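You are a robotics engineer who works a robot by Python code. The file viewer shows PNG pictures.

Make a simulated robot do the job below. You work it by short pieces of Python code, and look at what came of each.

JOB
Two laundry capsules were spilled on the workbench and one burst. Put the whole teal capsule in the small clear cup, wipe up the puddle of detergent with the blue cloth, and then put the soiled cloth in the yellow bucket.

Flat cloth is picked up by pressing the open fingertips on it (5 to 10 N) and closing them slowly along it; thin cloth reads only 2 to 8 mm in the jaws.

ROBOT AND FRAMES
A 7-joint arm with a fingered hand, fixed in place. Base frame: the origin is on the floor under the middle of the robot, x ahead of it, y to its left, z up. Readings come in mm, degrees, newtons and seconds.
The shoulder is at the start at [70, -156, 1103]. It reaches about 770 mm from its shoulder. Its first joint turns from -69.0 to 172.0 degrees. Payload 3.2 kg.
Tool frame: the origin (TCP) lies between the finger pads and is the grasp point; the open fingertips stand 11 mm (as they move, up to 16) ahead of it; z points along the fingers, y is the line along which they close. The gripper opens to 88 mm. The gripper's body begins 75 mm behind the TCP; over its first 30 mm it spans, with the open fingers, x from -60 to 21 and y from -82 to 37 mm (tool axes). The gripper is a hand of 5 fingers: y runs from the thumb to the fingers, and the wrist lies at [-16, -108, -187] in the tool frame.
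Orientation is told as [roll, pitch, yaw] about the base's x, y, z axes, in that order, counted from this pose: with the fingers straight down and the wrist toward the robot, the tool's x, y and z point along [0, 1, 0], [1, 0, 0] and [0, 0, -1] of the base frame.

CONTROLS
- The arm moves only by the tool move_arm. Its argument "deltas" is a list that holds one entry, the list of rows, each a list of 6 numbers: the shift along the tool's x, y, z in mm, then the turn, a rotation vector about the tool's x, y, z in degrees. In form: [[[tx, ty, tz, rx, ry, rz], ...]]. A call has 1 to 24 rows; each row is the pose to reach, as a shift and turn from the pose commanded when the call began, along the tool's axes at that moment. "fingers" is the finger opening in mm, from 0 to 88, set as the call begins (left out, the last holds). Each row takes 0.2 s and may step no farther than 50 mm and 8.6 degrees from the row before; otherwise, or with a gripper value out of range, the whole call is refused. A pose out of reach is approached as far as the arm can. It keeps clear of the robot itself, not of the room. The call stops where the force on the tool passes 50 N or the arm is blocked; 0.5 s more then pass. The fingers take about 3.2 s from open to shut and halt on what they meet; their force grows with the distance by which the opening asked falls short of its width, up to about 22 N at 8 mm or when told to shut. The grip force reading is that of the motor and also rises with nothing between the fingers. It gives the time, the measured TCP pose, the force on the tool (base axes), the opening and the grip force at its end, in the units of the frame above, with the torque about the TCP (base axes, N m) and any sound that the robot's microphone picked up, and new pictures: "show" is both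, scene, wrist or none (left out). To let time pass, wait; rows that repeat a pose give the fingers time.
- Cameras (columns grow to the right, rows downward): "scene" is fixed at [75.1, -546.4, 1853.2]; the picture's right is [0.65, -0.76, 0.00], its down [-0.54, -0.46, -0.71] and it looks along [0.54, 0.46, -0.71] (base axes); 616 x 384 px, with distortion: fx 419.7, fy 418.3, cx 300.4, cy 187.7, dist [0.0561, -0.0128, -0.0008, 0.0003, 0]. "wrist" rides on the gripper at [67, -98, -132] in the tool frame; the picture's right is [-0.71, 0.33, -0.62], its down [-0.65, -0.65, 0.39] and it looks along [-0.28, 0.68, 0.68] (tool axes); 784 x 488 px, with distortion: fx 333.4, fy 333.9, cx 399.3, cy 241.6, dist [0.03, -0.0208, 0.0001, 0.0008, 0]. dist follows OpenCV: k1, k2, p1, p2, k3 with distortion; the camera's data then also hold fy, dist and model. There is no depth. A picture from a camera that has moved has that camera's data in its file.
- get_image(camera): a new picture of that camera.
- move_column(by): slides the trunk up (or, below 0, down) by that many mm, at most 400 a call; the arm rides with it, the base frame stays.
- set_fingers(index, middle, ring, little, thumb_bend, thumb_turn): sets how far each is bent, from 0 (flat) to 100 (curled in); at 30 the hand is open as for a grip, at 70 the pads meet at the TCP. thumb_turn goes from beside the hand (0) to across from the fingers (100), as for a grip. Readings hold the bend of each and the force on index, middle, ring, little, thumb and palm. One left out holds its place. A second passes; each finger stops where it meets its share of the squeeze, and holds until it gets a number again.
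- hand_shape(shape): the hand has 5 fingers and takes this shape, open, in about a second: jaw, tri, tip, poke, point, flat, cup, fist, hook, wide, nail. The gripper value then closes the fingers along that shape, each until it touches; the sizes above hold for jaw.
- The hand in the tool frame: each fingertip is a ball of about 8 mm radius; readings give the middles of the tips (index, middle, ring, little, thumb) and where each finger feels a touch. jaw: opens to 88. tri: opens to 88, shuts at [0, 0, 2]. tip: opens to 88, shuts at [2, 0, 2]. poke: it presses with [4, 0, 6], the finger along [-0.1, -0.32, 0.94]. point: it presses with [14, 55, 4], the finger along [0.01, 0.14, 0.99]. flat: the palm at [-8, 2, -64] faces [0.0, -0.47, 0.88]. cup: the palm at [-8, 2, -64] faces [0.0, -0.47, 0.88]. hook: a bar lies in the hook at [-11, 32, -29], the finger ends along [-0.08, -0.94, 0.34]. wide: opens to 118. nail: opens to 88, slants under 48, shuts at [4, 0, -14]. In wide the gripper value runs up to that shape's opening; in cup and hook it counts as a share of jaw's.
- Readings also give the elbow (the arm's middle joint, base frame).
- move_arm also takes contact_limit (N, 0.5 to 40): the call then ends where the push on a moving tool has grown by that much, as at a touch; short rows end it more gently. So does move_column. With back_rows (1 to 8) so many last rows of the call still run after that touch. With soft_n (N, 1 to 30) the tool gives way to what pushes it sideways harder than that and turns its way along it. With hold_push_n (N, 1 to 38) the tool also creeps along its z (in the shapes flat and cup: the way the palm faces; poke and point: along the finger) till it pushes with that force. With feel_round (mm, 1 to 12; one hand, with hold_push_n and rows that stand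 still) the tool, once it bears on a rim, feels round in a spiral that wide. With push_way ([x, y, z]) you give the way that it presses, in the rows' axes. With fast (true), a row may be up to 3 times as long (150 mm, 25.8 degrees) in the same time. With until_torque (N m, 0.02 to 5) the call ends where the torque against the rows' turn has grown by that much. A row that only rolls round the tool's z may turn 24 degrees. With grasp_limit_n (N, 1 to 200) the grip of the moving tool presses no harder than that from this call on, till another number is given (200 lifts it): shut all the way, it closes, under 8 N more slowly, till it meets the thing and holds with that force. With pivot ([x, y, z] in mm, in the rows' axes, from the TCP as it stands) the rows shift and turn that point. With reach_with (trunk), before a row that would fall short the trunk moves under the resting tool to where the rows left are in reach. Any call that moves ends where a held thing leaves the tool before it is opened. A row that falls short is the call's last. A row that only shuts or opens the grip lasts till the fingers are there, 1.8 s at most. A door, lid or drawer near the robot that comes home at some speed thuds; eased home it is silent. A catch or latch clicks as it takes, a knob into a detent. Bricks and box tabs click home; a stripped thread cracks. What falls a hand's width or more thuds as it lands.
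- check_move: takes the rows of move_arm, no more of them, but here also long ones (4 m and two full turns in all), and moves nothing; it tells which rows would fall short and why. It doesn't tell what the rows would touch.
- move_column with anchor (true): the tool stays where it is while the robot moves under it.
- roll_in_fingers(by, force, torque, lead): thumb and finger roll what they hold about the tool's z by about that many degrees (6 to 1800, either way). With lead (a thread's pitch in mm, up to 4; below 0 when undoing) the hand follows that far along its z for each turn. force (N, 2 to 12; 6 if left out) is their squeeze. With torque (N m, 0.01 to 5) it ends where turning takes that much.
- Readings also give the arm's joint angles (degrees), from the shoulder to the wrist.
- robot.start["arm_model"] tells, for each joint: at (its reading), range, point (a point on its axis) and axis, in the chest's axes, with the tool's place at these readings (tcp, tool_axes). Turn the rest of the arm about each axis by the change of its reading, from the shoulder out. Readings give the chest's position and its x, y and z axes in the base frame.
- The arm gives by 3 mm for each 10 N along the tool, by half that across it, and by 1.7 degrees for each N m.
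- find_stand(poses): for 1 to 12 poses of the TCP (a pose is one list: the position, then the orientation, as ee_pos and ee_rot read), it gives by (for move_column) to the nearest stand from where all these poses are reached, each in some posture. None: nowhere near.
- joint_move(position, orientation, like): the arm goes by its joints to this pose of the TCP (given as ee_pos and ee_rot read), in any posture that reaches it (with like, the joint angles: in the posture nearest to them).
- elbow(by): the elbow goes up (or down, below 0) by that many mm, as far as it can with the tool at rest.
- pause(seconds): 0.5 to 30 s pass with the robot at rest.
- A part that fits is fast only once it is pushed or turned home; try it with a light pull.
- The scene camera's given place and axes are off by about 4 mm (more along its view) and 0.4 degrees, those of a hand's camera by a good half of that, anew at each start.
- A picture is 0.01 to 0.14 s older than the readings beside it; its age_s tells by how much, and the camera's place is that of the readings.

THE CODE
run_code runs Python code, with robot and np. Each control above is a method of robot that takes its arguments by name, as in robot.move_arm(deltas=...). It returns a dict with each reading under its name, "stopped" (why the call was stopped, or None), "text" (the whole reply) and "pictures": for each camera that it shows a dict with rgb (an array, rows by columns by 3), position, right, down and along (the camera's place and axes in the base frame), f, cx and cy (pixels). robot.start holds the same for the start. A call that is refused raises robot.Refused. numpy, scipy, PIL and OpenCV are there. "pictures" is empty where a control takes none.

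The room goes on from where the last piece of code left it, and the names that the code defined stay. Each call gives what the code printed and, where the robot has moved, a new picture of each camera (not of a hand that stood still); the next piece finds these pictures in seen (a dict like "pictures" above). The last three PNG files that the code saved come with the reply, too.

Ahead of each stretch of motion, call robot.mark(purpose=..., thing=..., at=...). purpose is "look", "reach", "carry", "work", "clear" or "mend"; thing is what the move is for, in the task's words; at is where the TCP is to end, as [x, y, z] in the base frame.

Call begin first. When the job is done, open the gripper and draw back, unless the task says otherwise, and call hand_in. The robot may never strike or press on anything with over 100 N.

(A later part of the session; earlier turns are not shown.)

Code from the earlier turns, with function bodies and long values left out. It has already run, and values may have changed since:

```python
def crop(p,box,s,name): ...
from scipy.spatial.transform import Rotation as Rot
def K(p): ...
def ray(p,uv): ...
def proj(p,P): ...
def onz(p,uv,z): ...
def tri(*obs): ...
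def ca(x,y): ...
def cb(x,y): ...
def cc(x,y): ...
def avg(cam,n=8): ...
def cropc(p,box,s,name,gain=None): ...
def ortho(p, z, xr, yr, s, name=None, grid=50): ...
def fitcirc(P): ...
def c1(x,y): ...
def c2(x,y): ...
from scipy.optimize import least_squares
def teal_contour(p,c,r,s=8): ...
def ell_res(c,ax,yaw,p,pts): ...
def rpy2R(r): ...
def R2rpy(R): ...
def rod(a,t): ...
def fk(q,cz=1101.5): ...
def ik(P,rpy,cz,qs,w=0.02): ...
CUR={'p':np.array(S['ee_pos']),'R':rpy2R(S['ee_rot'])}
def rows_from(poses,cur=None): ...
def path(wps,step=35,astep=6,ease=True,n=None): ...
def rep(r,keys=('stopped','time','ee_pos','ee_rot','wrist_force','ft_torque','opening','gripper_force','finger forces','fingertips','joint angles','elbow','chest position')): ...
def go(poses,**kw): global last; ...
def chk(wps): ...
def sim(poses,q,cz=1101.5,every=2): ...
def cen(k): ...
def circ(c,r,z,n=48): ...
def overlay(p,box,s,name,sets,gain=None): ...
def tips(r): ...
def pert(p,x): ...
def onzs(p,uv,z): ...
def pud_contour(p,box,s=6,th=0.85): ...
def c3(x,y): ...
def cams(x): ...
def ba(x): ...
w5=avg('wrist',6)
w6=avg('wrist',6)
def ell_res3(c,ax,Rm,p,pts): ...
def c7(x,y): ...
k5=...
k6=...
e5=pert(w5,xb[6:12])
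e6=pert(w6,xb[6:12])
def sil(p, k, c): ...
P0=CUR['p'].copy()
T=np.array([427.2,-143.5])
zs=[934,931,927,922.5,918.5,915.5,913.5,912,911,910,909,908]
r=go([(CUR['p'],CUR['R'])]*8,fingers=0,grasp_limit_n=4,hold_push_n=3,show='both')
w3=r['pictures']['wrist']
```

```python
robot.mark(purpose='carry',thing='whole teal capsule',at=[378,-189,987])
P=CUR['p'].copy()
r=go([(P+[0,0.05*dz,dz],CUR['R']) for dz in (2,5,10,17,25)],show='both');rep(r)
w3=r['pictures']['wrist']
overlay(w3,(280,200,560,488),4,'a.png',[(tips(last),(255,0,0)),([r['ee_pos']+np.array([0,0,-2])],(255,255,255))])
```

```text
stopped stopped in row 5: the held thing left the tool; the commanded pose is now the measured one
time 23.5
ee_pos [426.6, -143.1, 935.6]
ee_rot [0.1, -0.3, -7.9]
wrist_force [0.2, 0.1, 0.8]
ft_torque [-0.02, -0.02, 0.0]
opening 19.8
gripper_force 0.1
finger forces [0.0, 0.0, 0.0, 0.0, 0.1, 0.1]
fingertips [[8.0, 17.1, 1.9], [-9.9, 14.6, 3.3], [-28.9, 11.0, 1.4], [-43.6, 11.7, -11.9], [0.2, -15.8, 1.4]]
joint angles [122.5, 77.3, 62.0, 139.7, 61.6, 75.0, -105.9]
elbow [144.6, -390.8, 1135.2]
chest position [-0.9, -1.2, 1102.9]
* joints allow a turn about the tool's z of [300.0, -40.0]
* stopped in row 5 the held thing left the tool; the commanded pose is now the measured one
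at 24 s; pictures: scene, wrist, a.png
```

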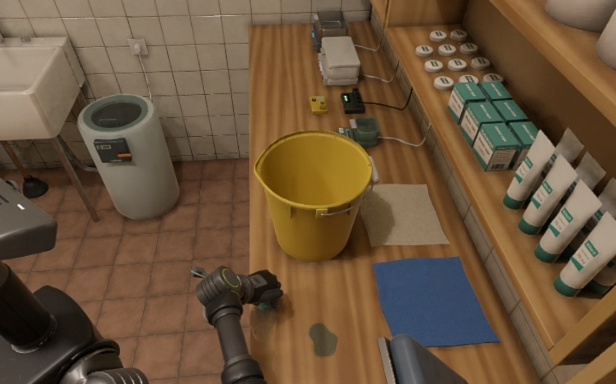

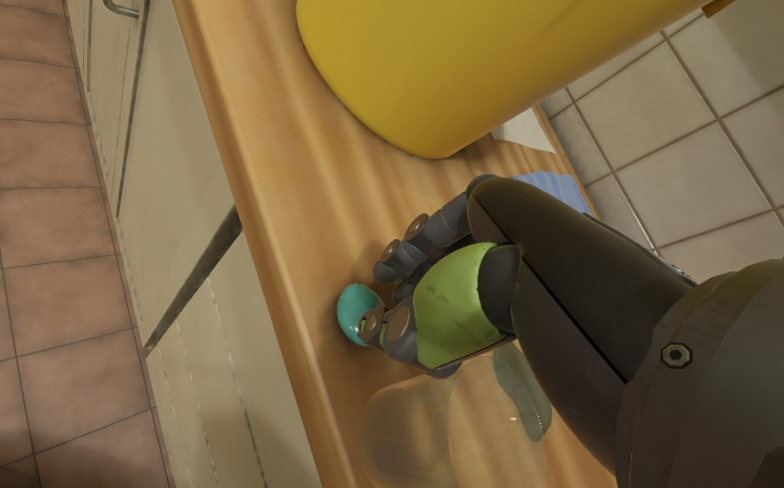

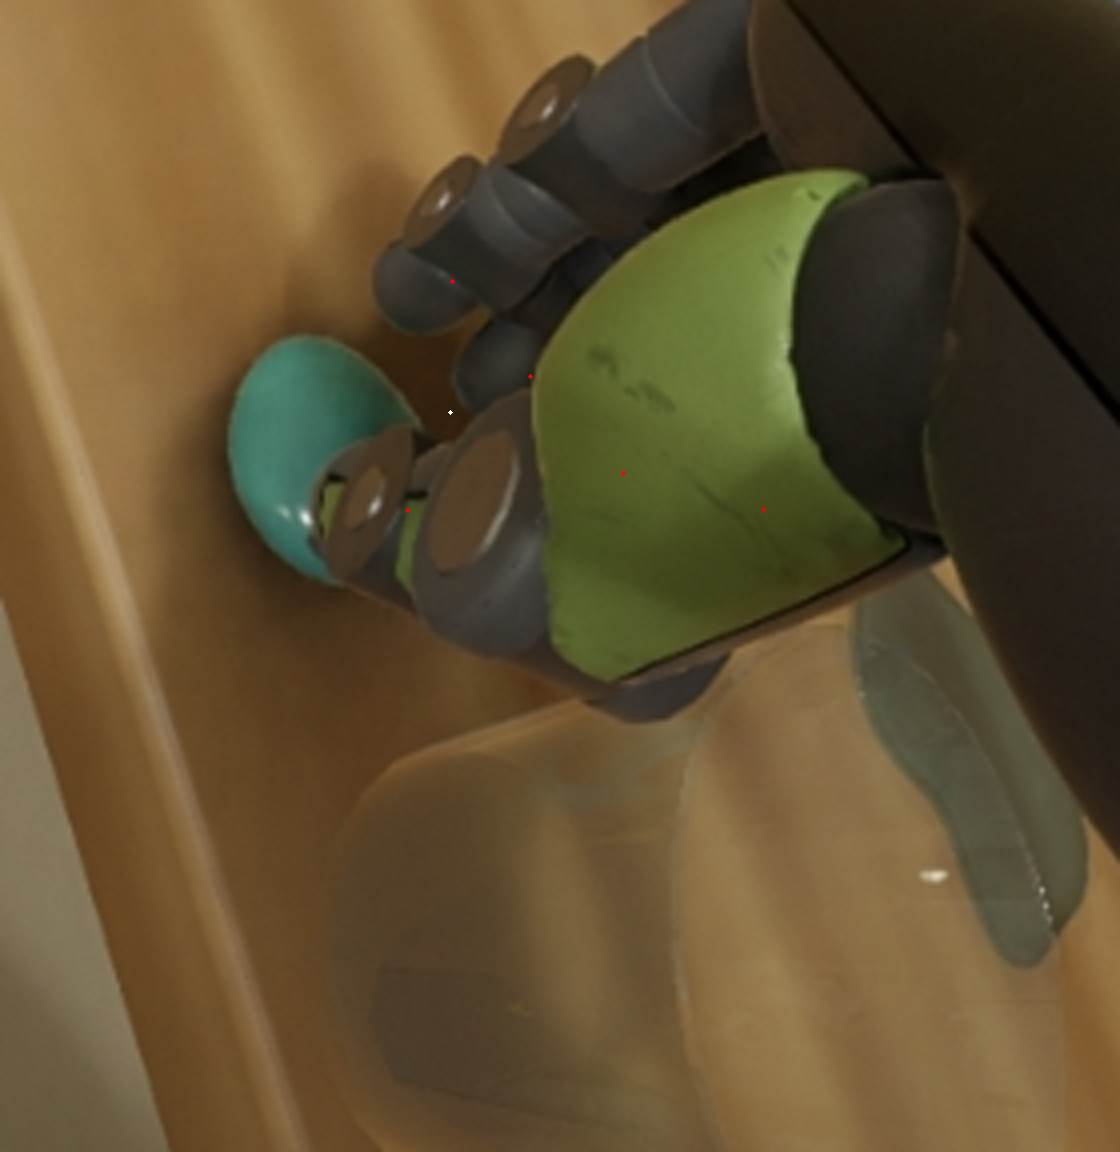

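```python
import time
time.sleep(1)
w7=avg('wrist',6);s7=avg('scene',6)
cropc(w7,(320,220,440,380),7,'a.png',1.5)
ortho(w7,908,(370,480),(-200,-90),8,'b.png',grid=10)
qn=np.array(last['joint angles'])
for sgn,rngs in((1,range(0,140,15)),):
    q=qn
    for ps_ in rngs:
        q,e=ik([428,-137,1000],[0,0,ps_],1102.9,q);q2,e2=ik([428,-137,898],[0,0,ps_],1102.9,q)
        print(ps_,q,round(e,1),fk(q,1102.9)[2][3],'|',q2,round(e2,1),fk(q2,1102.9)[2][3])
chk([[428,-137,1000,0,0,-8]]+[[428,-137,1000,0,0,p_] for p_ in range(15,140,15)])
```

```text
0 [ 129.    77.5   69.1  135.8   76.4   76.6 -120.2] 0.0 [ 137.8 -392.4 1145.4] | [ 117.    78.9   58.3  138.9   55.2   65.8 -111.7] 0.0 [ 140.  -394.7 1122.6]
15 [ 128.3   82.1   69.2  133.7   82.9   69.4 -140.7] 0.0 [ 123.2 -398.  1132.7] | [ 116.9   84.1   58.6  136.7   62.8   56.6 -134.2] 0.0 [ 120.3 -400.3 1112.5]
30 [ 127.2   83.9   69.3  129.5   92.8   64.6 -162.4] 0.0 [ 117.6 -399.8 1127.2] | [ 116.5   86.1   59.2  132.4   76.    50.4 -159.2] 0.0 [ 112.8 -401.8 1108.7]
45 [  58.5   76.8  140.9  127.7   90.1   74.8 -171. ] 28.0 [ 144.2 -393.5 1083.4] | [ 159.4   69.5   12.   131.    89.9   33.9 -171. ] 22.6 [ 127.9 -386.3 1180.1]
60 [  68.6   72.9  131.8  128.9   90.    77.3 -171. ] 76.5 [ 163.1 -386.9 1086.8] | [ 162.1   44.5    0.4  134.3   90.     6.8 -171. ] 61.4 [ 151.  -329.6 1263.3]
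75 [  72.5   68.   129.1  130.2   90.    81.2 -171. ] 124.6 [ 183.2 -377.7 1086.2] | [ 153.4   22.2   -5.5  111.9   30.4  -42.6 -113.8] 0.0 [ 197.2 -251.8 1295.6]
90 [  62.1   52.3  146.   127.7   91.2  100.1 -171. ] 171.3 [ 225.9 -342.6 1047. ] | [ 148.3   25.    -0.7  104.2   19.6  -51.9 -116.3] 0.0 [ 211.9 -261.  1279.9]
105 [  65.7   40.6  146.   123.9   97.   112.9 -171. ] 214.0 [ 260.6 -305.4 1042.8] | [ 142.7   25.3    4.2   96.7   12.3  -61.5 -121.7] 0.0 [ 228.6 -259.9 1265.7]
120 [  66.6   37.4  146.   125.7  103.3  114.  -171. ] 253.4 [ 269.  -293.8 1042.5] | [ 137.3   24.6    9.4   89.8    5.5  -70.4 -127.9] 0.0 [ 244.4 -254.8 1252.1]
135 [  67.4   34.2  146.   128.2  110.1  114.  -171. ] 292.2 [ 276.6 -282.2 1042.4] | [  62.4   36.2  132.2  139.5   91.4  114.  -171. ] 314.7 [ 267.  -285.6 1021.3]
would fall short: row 4, 5, 6, 7, 8, 9, 10 (row 4: joint 7 at its end (1 is at the shoulder); short by 0.0 mm and 8.0 degrees; another posture of the arm reaches the last pose; with reach_with the robot looks for a place from which the rows are in reach)
fingertips at the last pose, as now bent (base frame): [[410.0, -132.0, 998.0], [431.0, -126.0, 996.0], [444.0, -114.0, 999.0], [456.0, -104.0, 1013.0], [436.0, -145.0, 997.0]]
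at 24 s; pictures: scene, wrist, a.png, b.png
```

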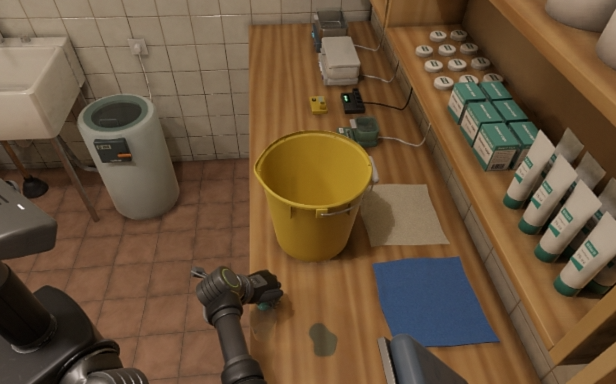

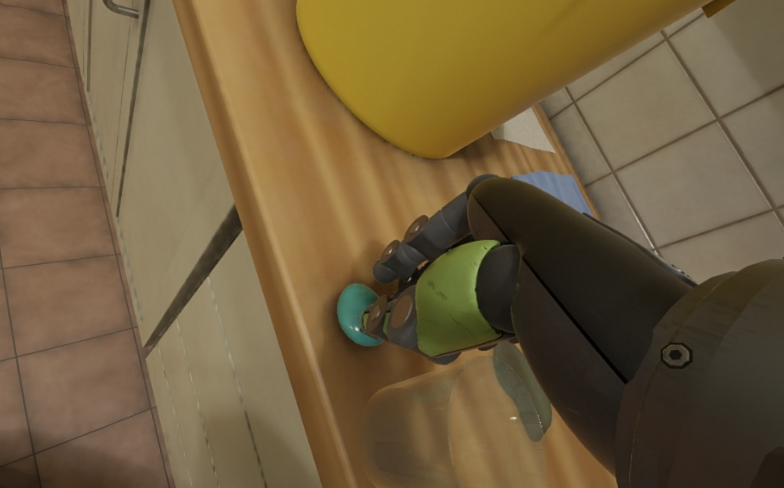

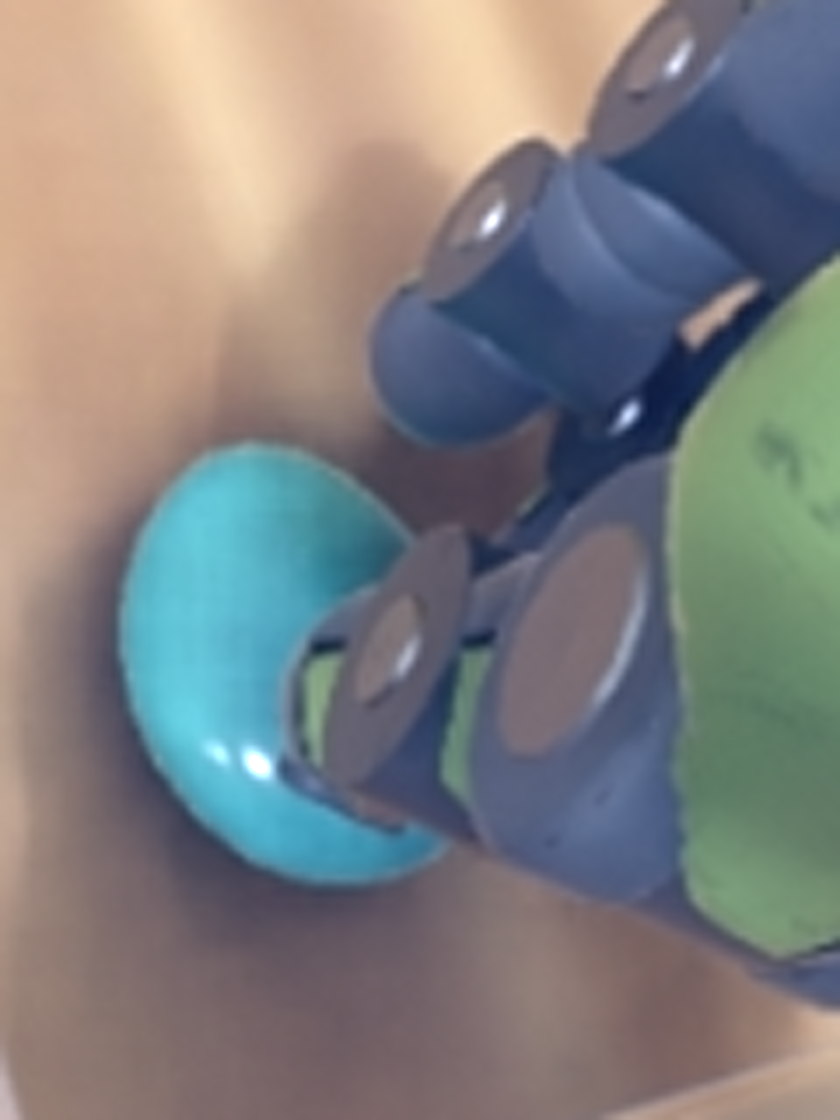

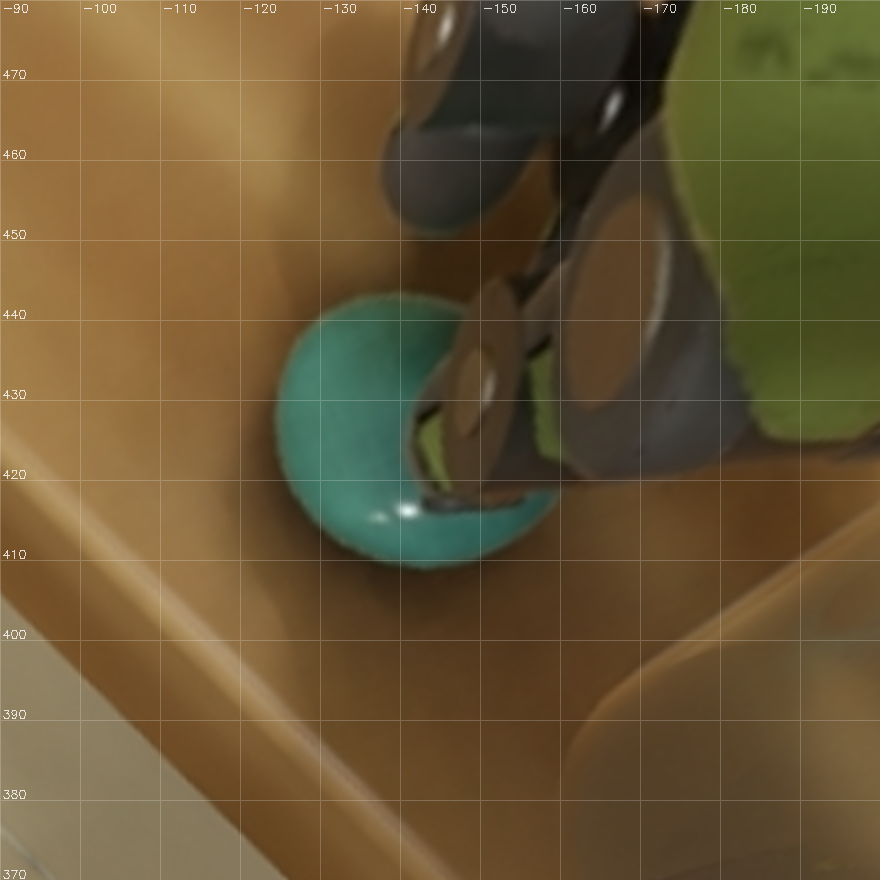

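```python
robot.mark(purpose='mend',thing='whole teal capsule',at=[425.5,-143.5,911])
P0=CUR['p'].copy();T=np.array([425.4,-143.8])
zs=[935.6,935.5,935.3,935,934.5,933,929.5,925,920.5,917,914.5,913,912,911,910,909,908]
ps_=[]
for i,z in enumerate(zs):
    t=min(1,(i+1)/5);ps_.append((np.r_[P0[:2]+(T-P0[:2])*t,z],rpy2R([0,-0.3-0.5*t,-7.9-2.1*t])))
r=go(ps_,fingers=50,contact_limit=2.5,show='both');rep(r)
w3=r['pictures']['wrist']
overlay(w3,(280,200,560,488),4,'a.png',[(tips(last),(255,0,0)),([r['ee_pos']+np.array([0,0,-2])],(255,255,255)),(circ((377,-188),31,971),(255,0,0))])
```

```text
stopped stopped in row 16: the force on the tool changed by as much as was asked; the commanded pose now lies on the row's line, as far along as the tool got
time 27.7
ee_pos [425.4, -142.9, 911.9]
ee_rot [-0.2, -0.5, -9.6]
wrist_force [-0.5, -0.8, 1.9]
ft_torque [0.05, 0.03, 0.03]
opening 47.6
gripper_force 0.0
finger forces [0.1, 0.0, 0.1, 0.1, 1.3, 0.0]
fingertips [[7.5, 29.0, 2.8], [-9.4, 33.0, 3.5], [-27.8, 32.4, 0.4], [-44.3, 32.6, -14.0], [-0.1, -34.0, 2.0]]
joint angles [119.9, 76.3, 59.0, 140.2, 55.9, 74.0, -101.1]
elbow [147.3, -391.6, 1130.7]
chest position [-1.2, -1.4, 1102.9]
* touch [None, None, None, None, [3.7, -37.7, 11.5]]
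* joints allow a turn about the tool's z of [300.0, -40.0]
* stopped in row 16 the force on the tool changed by as much as was asked; the commanded pose now lies on the row's line, as far along as the tool got
at 28 s; pictures: scene, wrist, a.png
```

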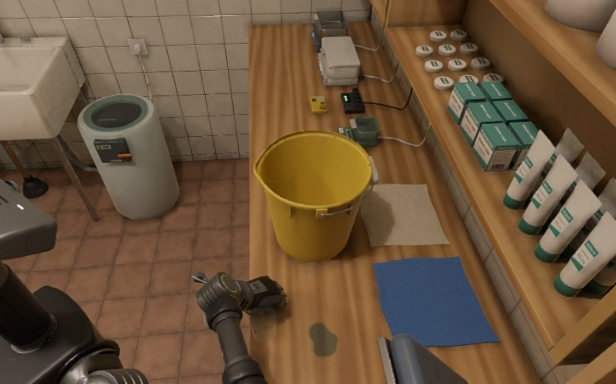

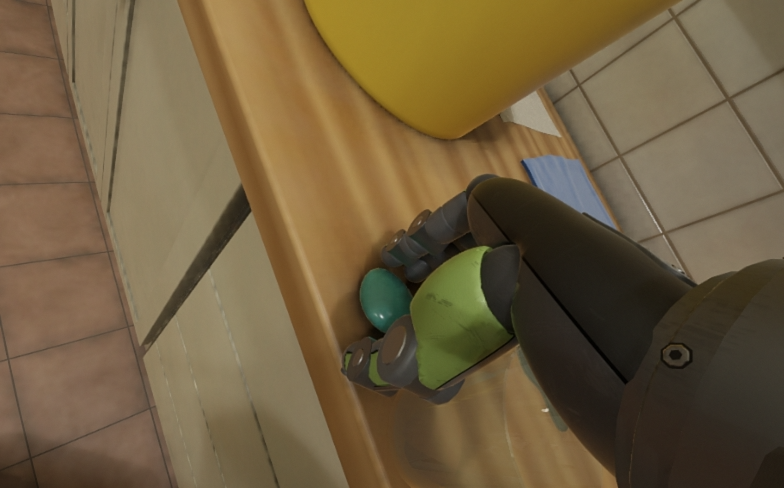

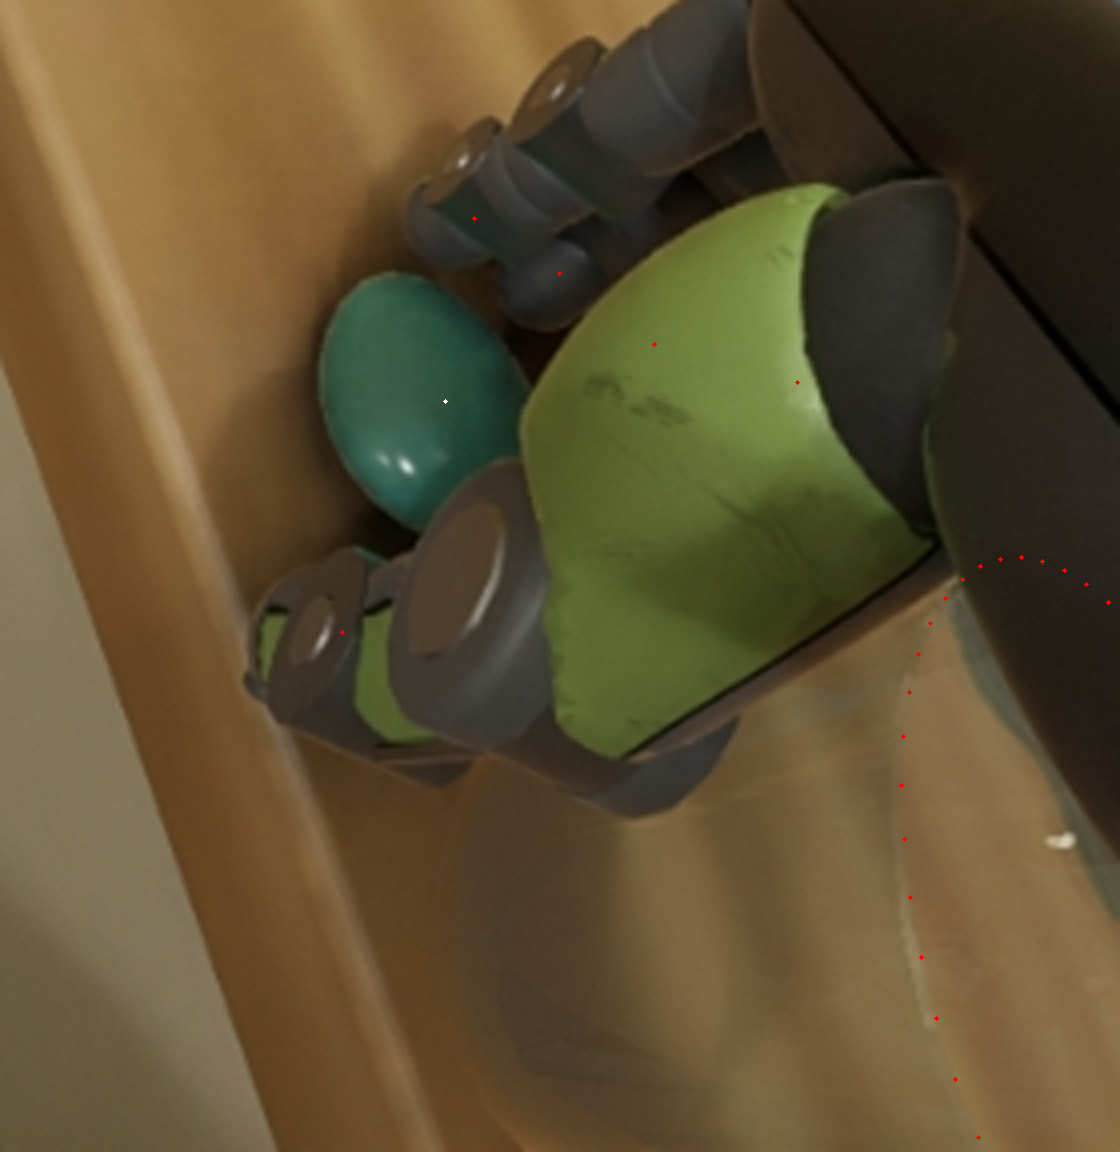

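```python
r=go([(CUR['p'],CUR['R'])]*6,fingers=0,grasp_limit_n=3.5,hold_push_n=3,show='both');rep(r);print(r['bend'])
w3=r['pictures']['wrist']
overlay(w3,(280,200,560,488),4,'a.png',[(tips(last),(255,0,0)),([r['ee_pos']+np.array([0,0,-2])],(255,255,255))])
```

```text
stopped None
time 30.3
ee_pos [425.6, -142.6, 912.1]
ee_rot [-0.2, -0.4, -9.7]
wrist_force [-0.2, 1.3, 1.7]
ft_torque [0.04, 0.05, -0.02]
opening 26.5
gripper_force 3.4
finger forces [2.4, 1.9, 0.0, 0.0, 6.4, 0.0]
fingertips [[9.2, 15.5, 1.8], [-10.1, 18.0, 3.9], [-27.6, 10.8, -0.1], [-44.1, 11.0, -11.9], [-1.3, -27.2, 3.8]]
joint angles [119.9, 76.3, 59.0, 140.2, 56.0, 74.0, -101.1]
elbow [147.3, -391.6, 1130.7]
chest position [-1.1, -1.1, 1102.8]
* mean force [-0.29, 0.31, 2.9]
* touch [[7.7, 10.9, 3.6], [-9.0, 12.6, 4.7], None, None, [-0.3, -23.6, 6.0]]
* joints allow a turn about the tool's z of [300.0, -40.0]
[64.0, 61.0, 68.0, 68.0, 55.0, 100.0]
at 30 s; pictures: scene, wrist, a.png
```

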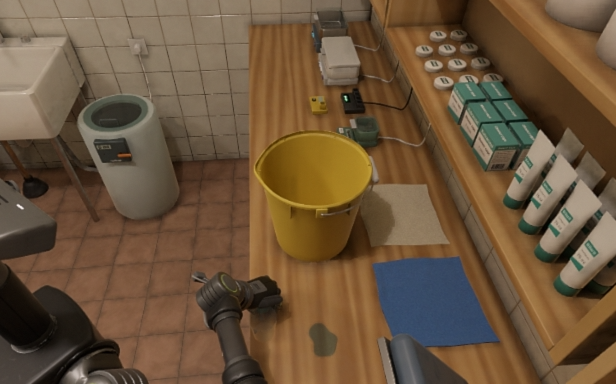

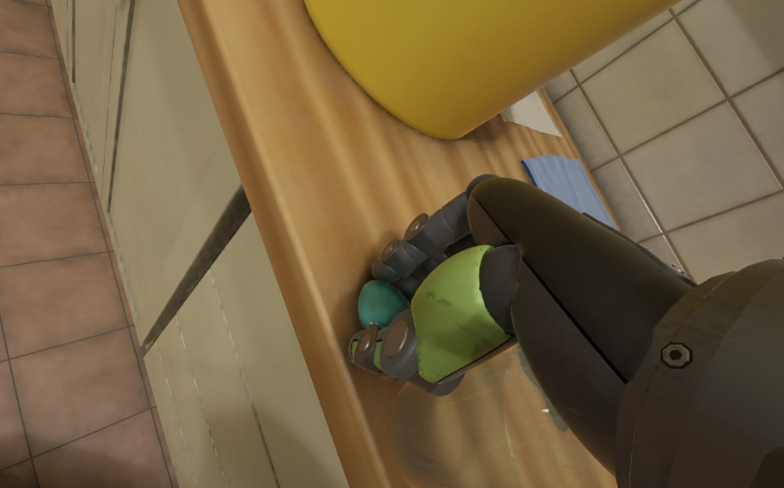

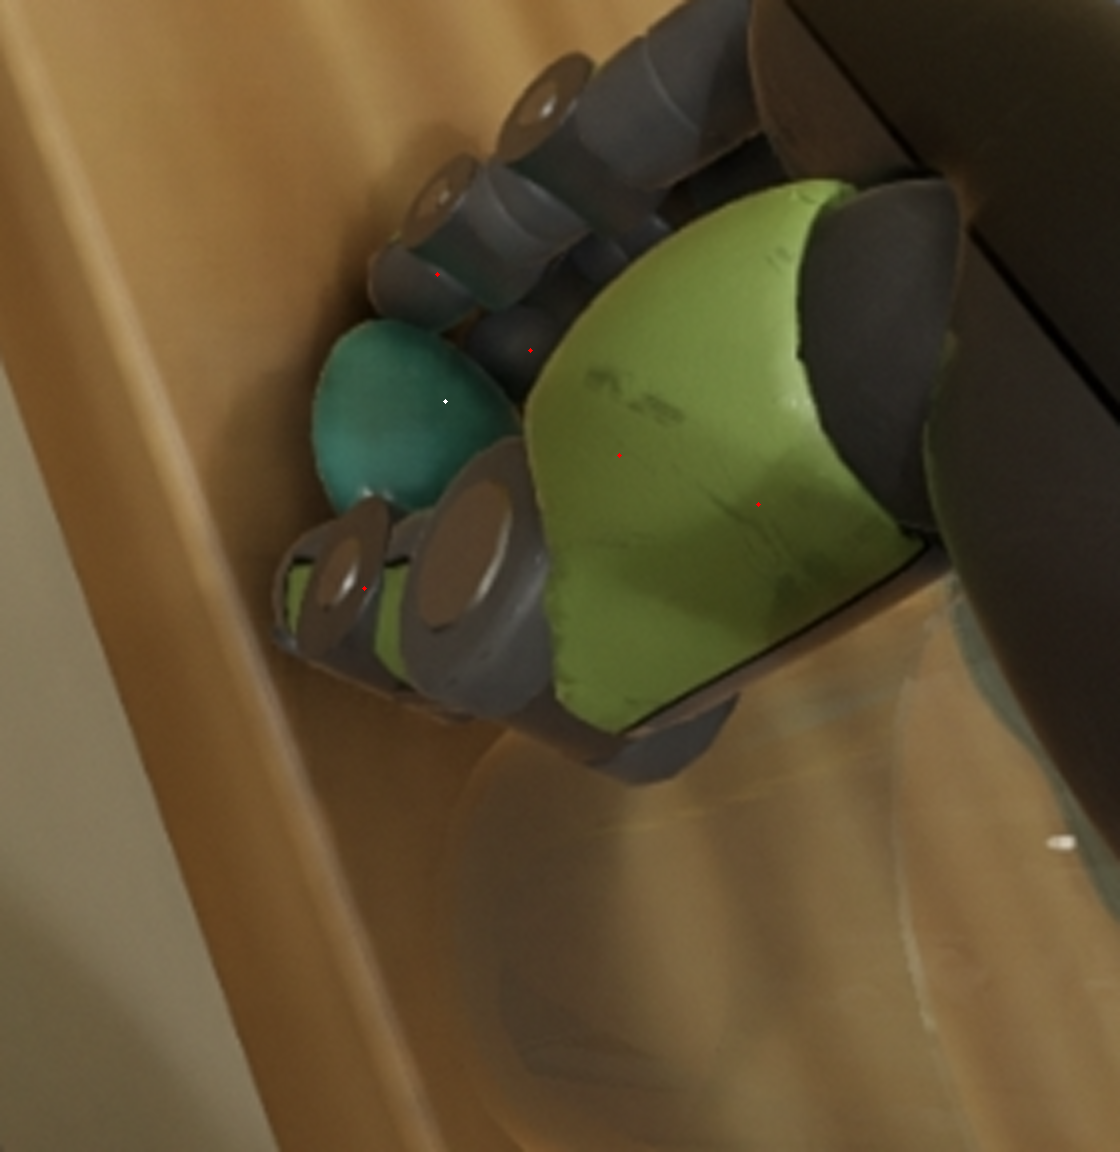

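```python
robot.mark(purpose='mend',thing='whole teal capsule',at=[478,-124,912])
z=CUR['p'][2]
r=go(path([[450,-134,z,-0.2,-0.4,-13],[478,-124,z,-0.2,-0.4,-22]],step=8,astep=3),hold_push_n=1.5,show='both');rep(r);print(r['bend'])
w3=r['pictures']['wrist']
overlay(w3,(280,200,560,488),4,'a.png',[(tips(last),(255,0,0)),([r['ee_pos']+np.array([0,0,-2])],(255,255,255))])
```

```text
stopped None
time 32.4
ee_pos [478.0, -127.0, 912.5]
ee_rot [-0.1, -0.7, -22.1]
wrist_force [-0.3, -1.0, 2.5]
ft_torque [0.0, 0.07, -0.03]
opening 26.0
gripper_force 3.5
finger forces [2.0, 1.6, 0.1, 0.0, 5.5, 0.1]
fingertips [[9.2, 15.5, 1.8], [-10.4, 18.2, 3.3], [-27.6, 10.8, -0.1], [-44.1, 11.0, -11.9], [-1.3, -27.2, 3.8]]
joint angles [116.8, 57.4, 61.4, 125.8, 59.7, 77.7, -85.4]
elbow [213.3, -352.4, 1161.8]
chest position [-0.8, -1.1, 1102.9]
* touch [[6.4, 9.6, 3.7], [-8.5, 11.8, 6.1], None, None, [-0.2, -24.1, 6.9]]
* joints allow a turn about the tool's z of [290.0, -60.0]
[65.0, 61.0, 68.0, 68.0, 55.0, 100.0]
at 32 s; pictures: scene, wrist, a.png
```

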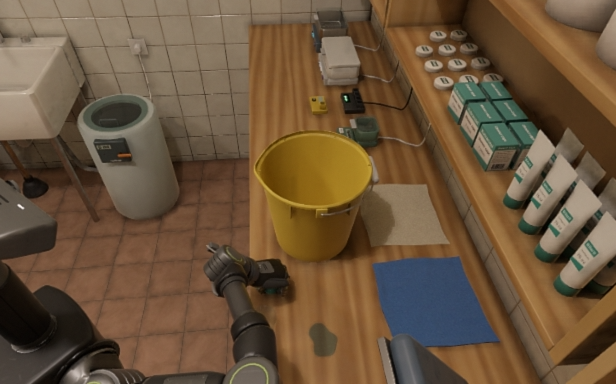

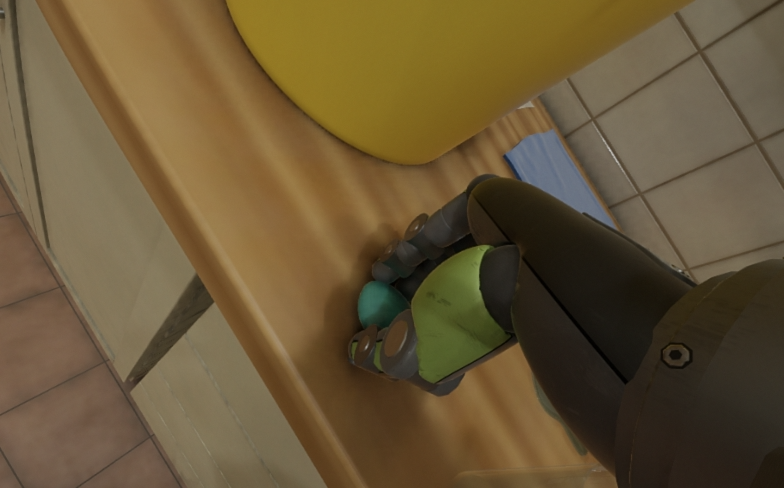

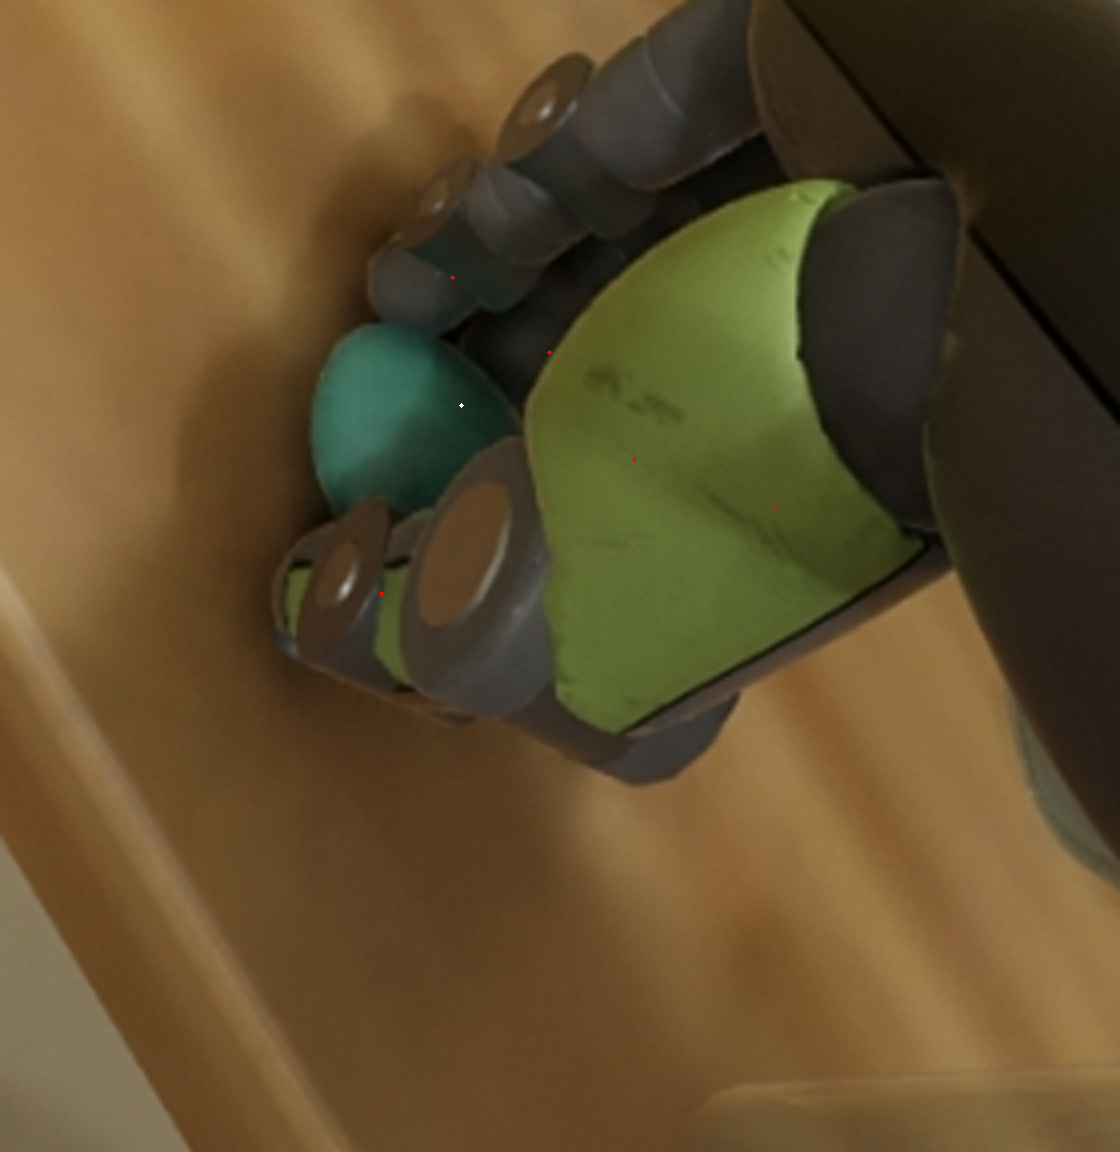

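```python
robot.mark(purpose='carry',thing='whole teal capsule',at=[380,-191,987])
P=CUR['p'].copy()
r=go([(P+[0,0,dz],CUR['R']) for dz in (1.5,4,8,14,20)],show='both');rep(r)
w3=r['pictures']['wrist']
overlay(w3,(280,200,560,488),4,'a.png',[(tips(last),(255,0,0)),([r['ee_pos']+np.array([0,0,-2])],(255,255,255))])
```

```text
stopped stopped in row 5: the held thing left the tool; the commanded pose is now the measured one
time 33.8
ee_pos [478.0, -125.1, 930.9]
ee_rot [-0.1, -0.9, -22.2]
wrist_force [-0.1, -0.7, 0.1]
ft_torque [-0.01, 0.02, 0.0]
opening 17.9
gripper_force 0.2
finger forces [0.0, 0.0, 0.1, 0.0, 0.0, 0.0]
fingertips [[9.2, 10.3, 0.7], [-10.5, 14.1, 2.8], [-27.3, 7.9, -0.9], [-44.1, 9.8, -11.5], [0.2, -18.8, 2.0]]
joint angles [118.9, 57.4, 62.8, 125.7, 62.5, 79.2, -86.9]
elbow [212.0, -351.8, 1167.2]
chest position [-0.6, -1.1, 1102.9]
* joints allow a turn about the tool's z of [320.0, -60.0]
* stopped in row 5 the held thing left the tool; the commanded pose is now the measured one
at 34 s; pictures: scene, wrist, a.png
```

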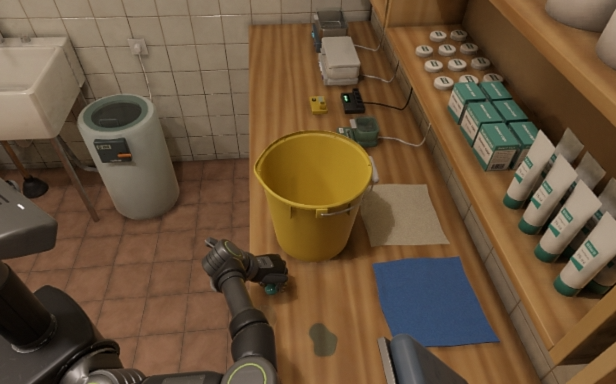

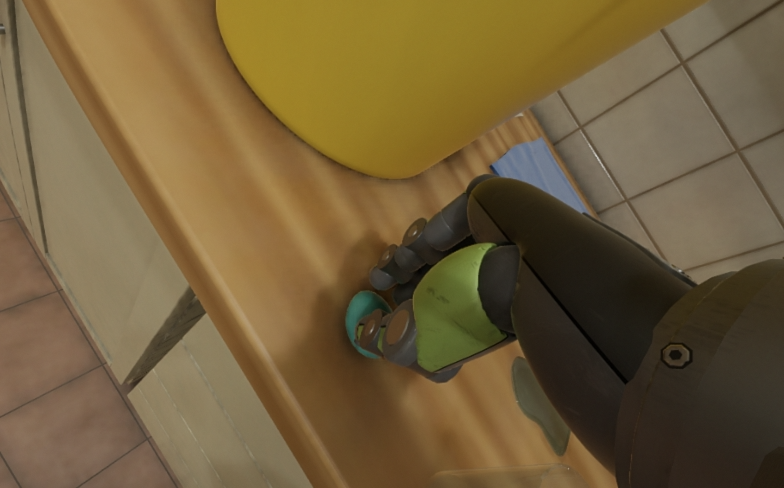

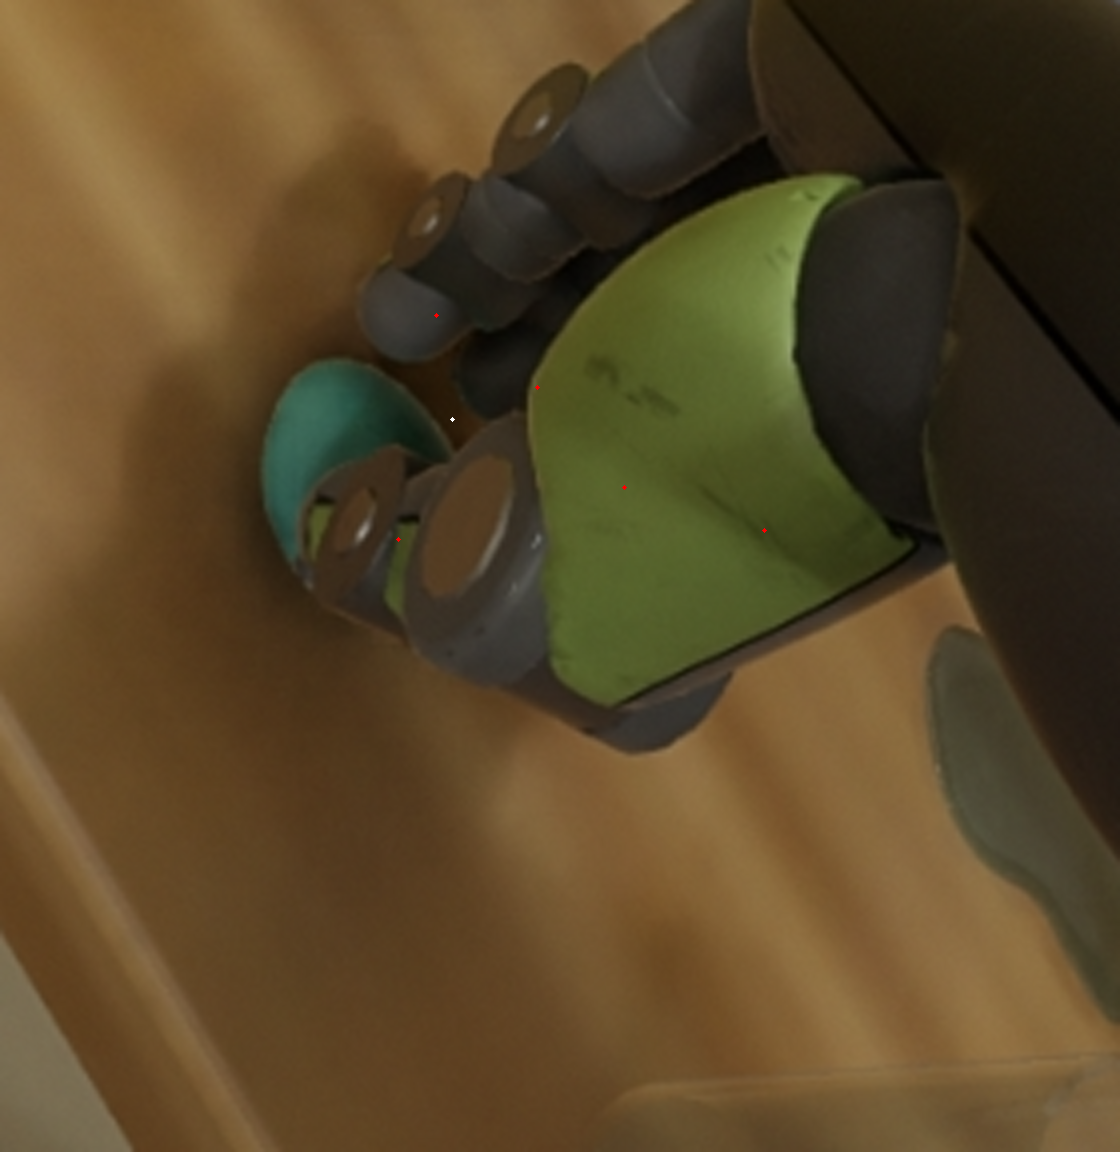

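```python
robot.mark(purpose='mend',thing='whole teal capsule',at=[471,-128,900])
last=r=robot.hand_shape(shape='nail');rep(r);print(r['bend'])
w8=avg('wrist',6);s8=avg('scene',6)
overlay(w8,(280,200,560,488),4,'a.png',[(tips(last),(255,0,0))])
ortho(w8,908,(420,530),(-180,-70),8,'b.png',grid=10)
cropc(s8,(235,250,305,350),10,'c.png',1.5)
```

```text
stopped None
time 34.9
ee_pos [478.0, -125.6, 931.0]
ee_rot [-0.1, -0.9, -22.2]
wrist_force [0.1, -0.1, -0.1]
ft_torque [0.04, -0.01, -0.02]
opening 85.4
gripper_force 0.1
finger forces [0.0, 0.0, 0.0, 0.1, 0.1, 0.1]
fingertips [[2.0, 46.6, -1.1], [-10.9, -2.0, -38.2], [-28.3, -6.5, -44.2], [-41.9, -8.8, -51.6], [0.1, -50.1, 2.4]]
joint angles [119.0, 57.4, 62.8, 125.7, 62.5, 79.2, -87.0]
elbow [213.1, -353.5, 1166.4]
chest position [-0.7, -1.2, 1102.9]
[34.0, 92.0, 94.0, 95.0, 30.0, 98.0]
at 35 s; pictures: scene, wrist, a.png, b.png, c.png
```

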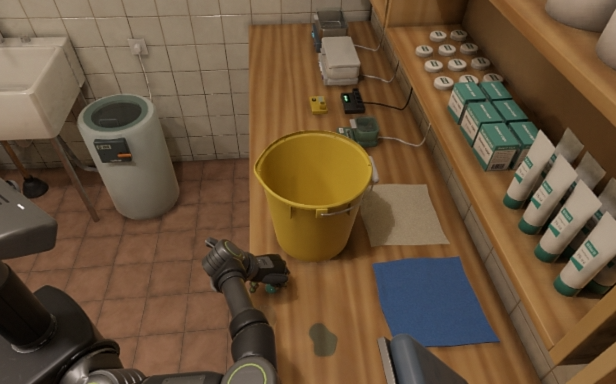

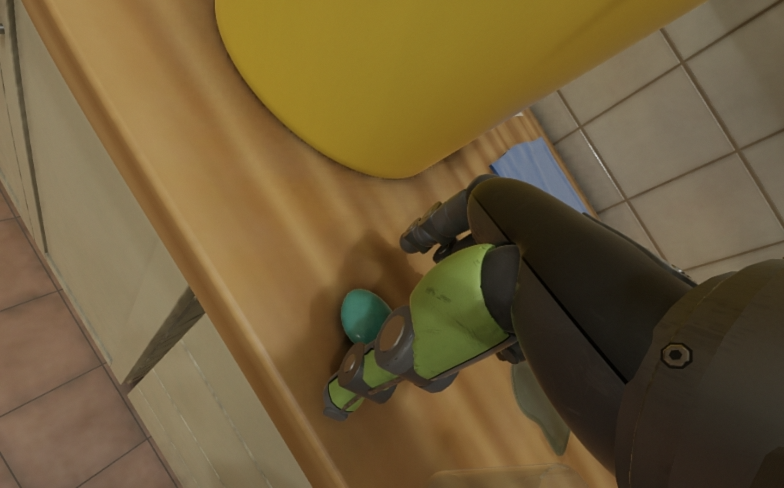

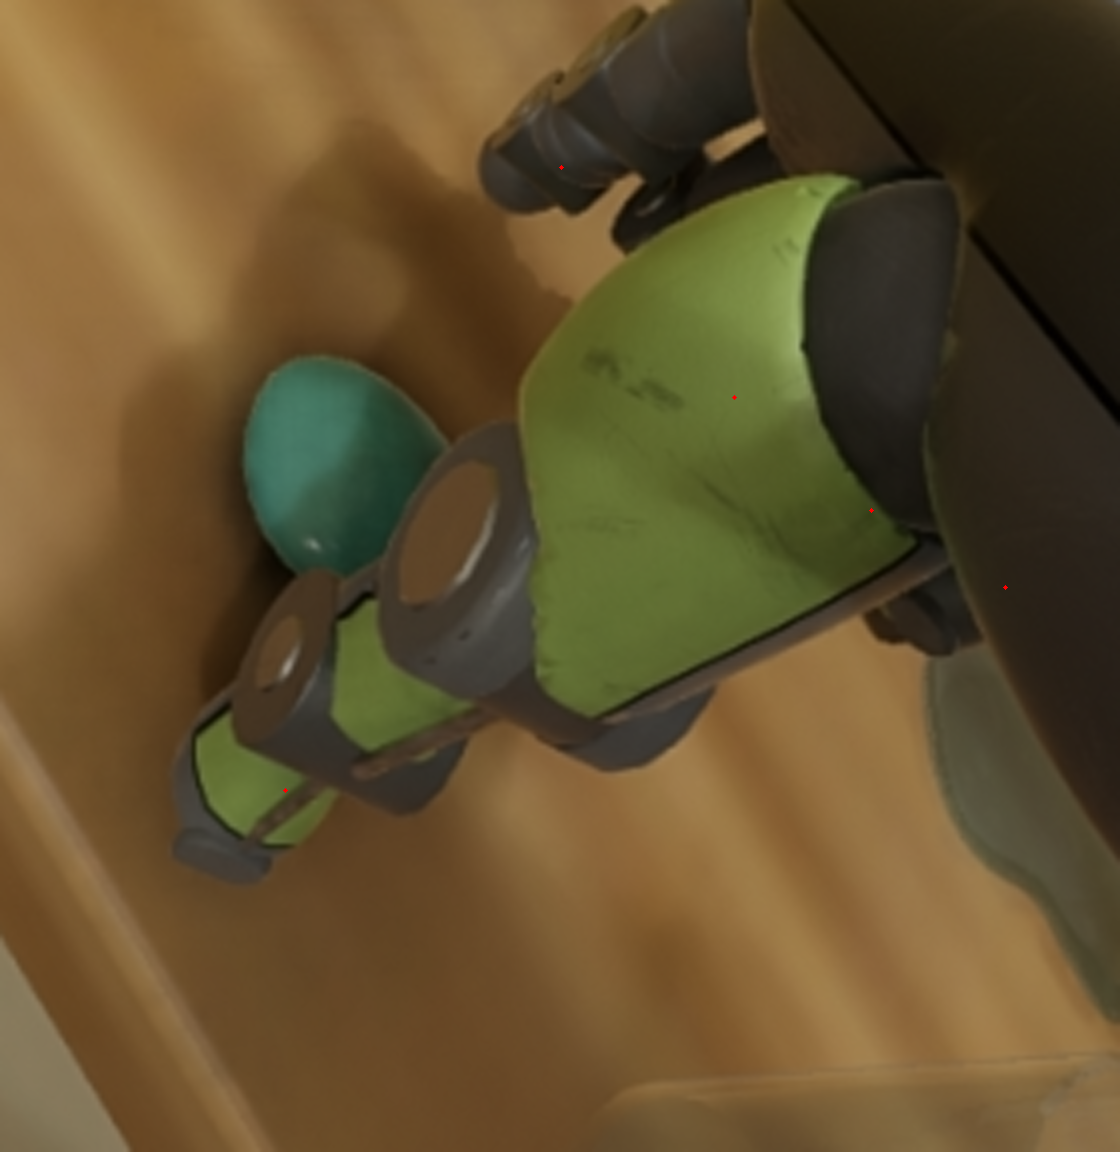

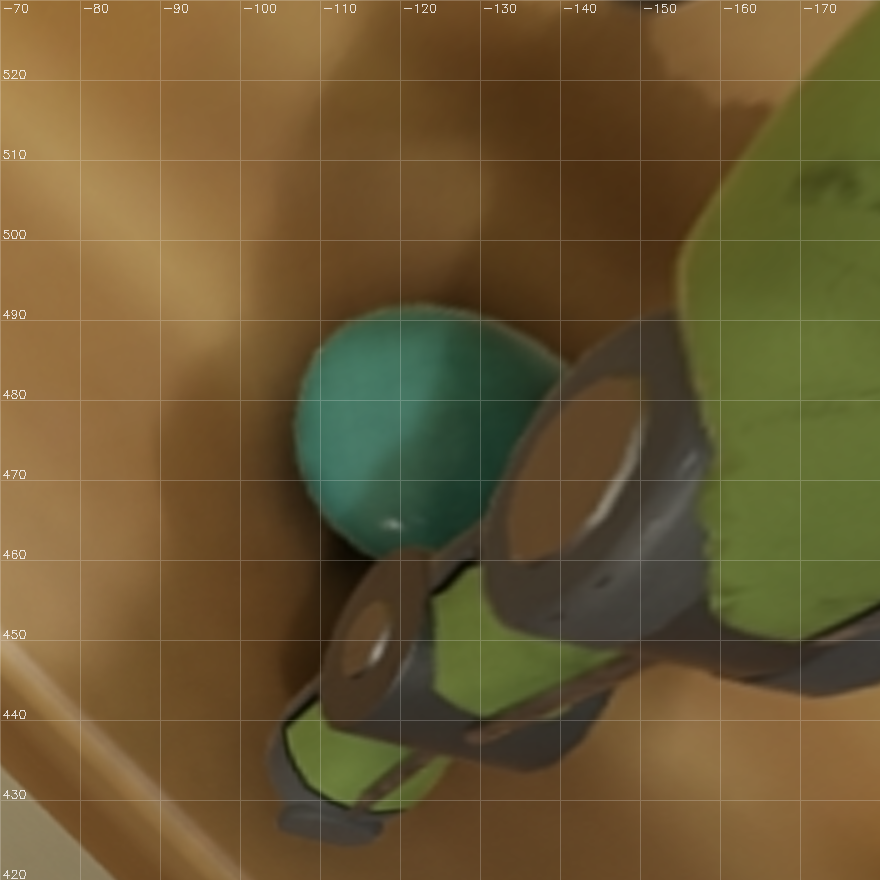

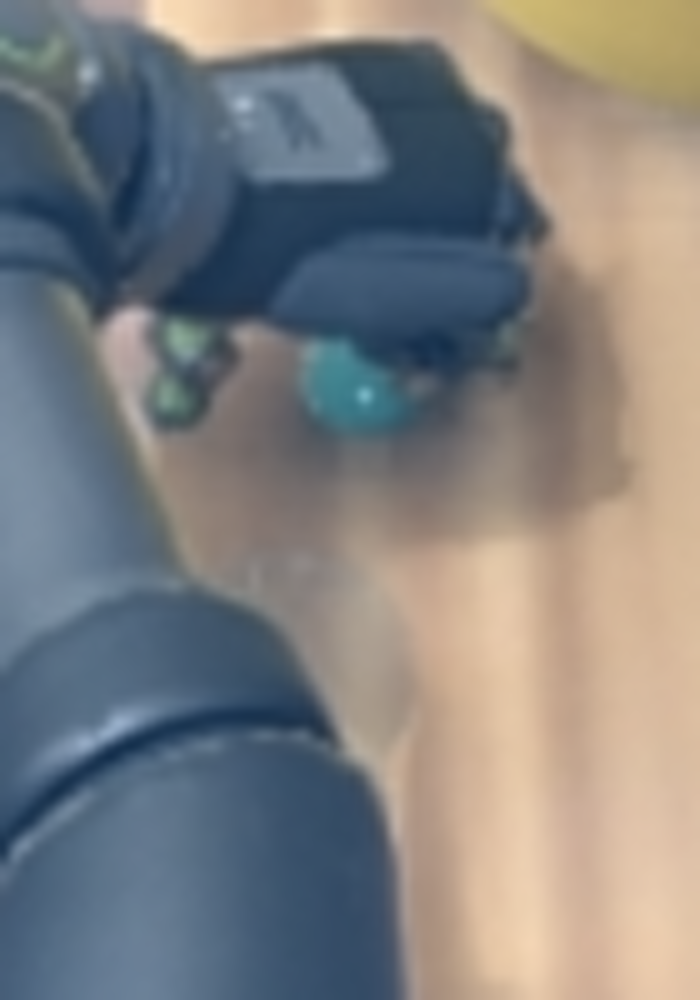

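```python
CUR['p']=np.array([478.0,-125.1,930.9]);CUR['R']=rpy2R([-0.1,-0.9,-22.2])
r=go(path([[474.5,-130,929,0,0,-20]],n=7),fingers=42,grasp_limit_n=4,show='both');rep(r);print(r['bend'])
w9=avg('wrist',5);s9=avg('scene',5)
overlay(w9,(320,220,480,400),6,'a.png',[(tips(last),(255,0,0))])
cropc(s9,(235,250,305,350),10,'c.png',1.5)
```

```text
stopped None
time 36.9
ee_pos [473.3, -129.5, 928.3]
ee_rot [-0.1, -0.1, -19.8]
wrist_force [0.0, -0.2, 0.1]
ft_torque [-0.01, 0.0, -0.02]
opening 42.0
gripper_force 0.1
finger forces [0.0, 0.0, 0.0, 0.0, 0.0, 0.0]
fingertips [[2.4, 29.0, -14.0], [-10.0, -0.9, -40.7], [-27.6, -3.8, -47.2], [-41.6, -6.6, -53.3], [1.8, -30.3, -12.9]]
joint angles [119.4, 60.0, 62.2, 126.8, 62.6, 77.5, -90.3]
elbow [202.7, -357.7, 1161.7]
chest position [-0.7, -1.1, 1102.9]
* joints allow a turn about the tool's z of [300.0, -50.0]
[65.0, 93.0, 95.0, 96.0, 44.0, 99.0]
at 37 s; pictures: scene, wrist, a.png, c.png
```

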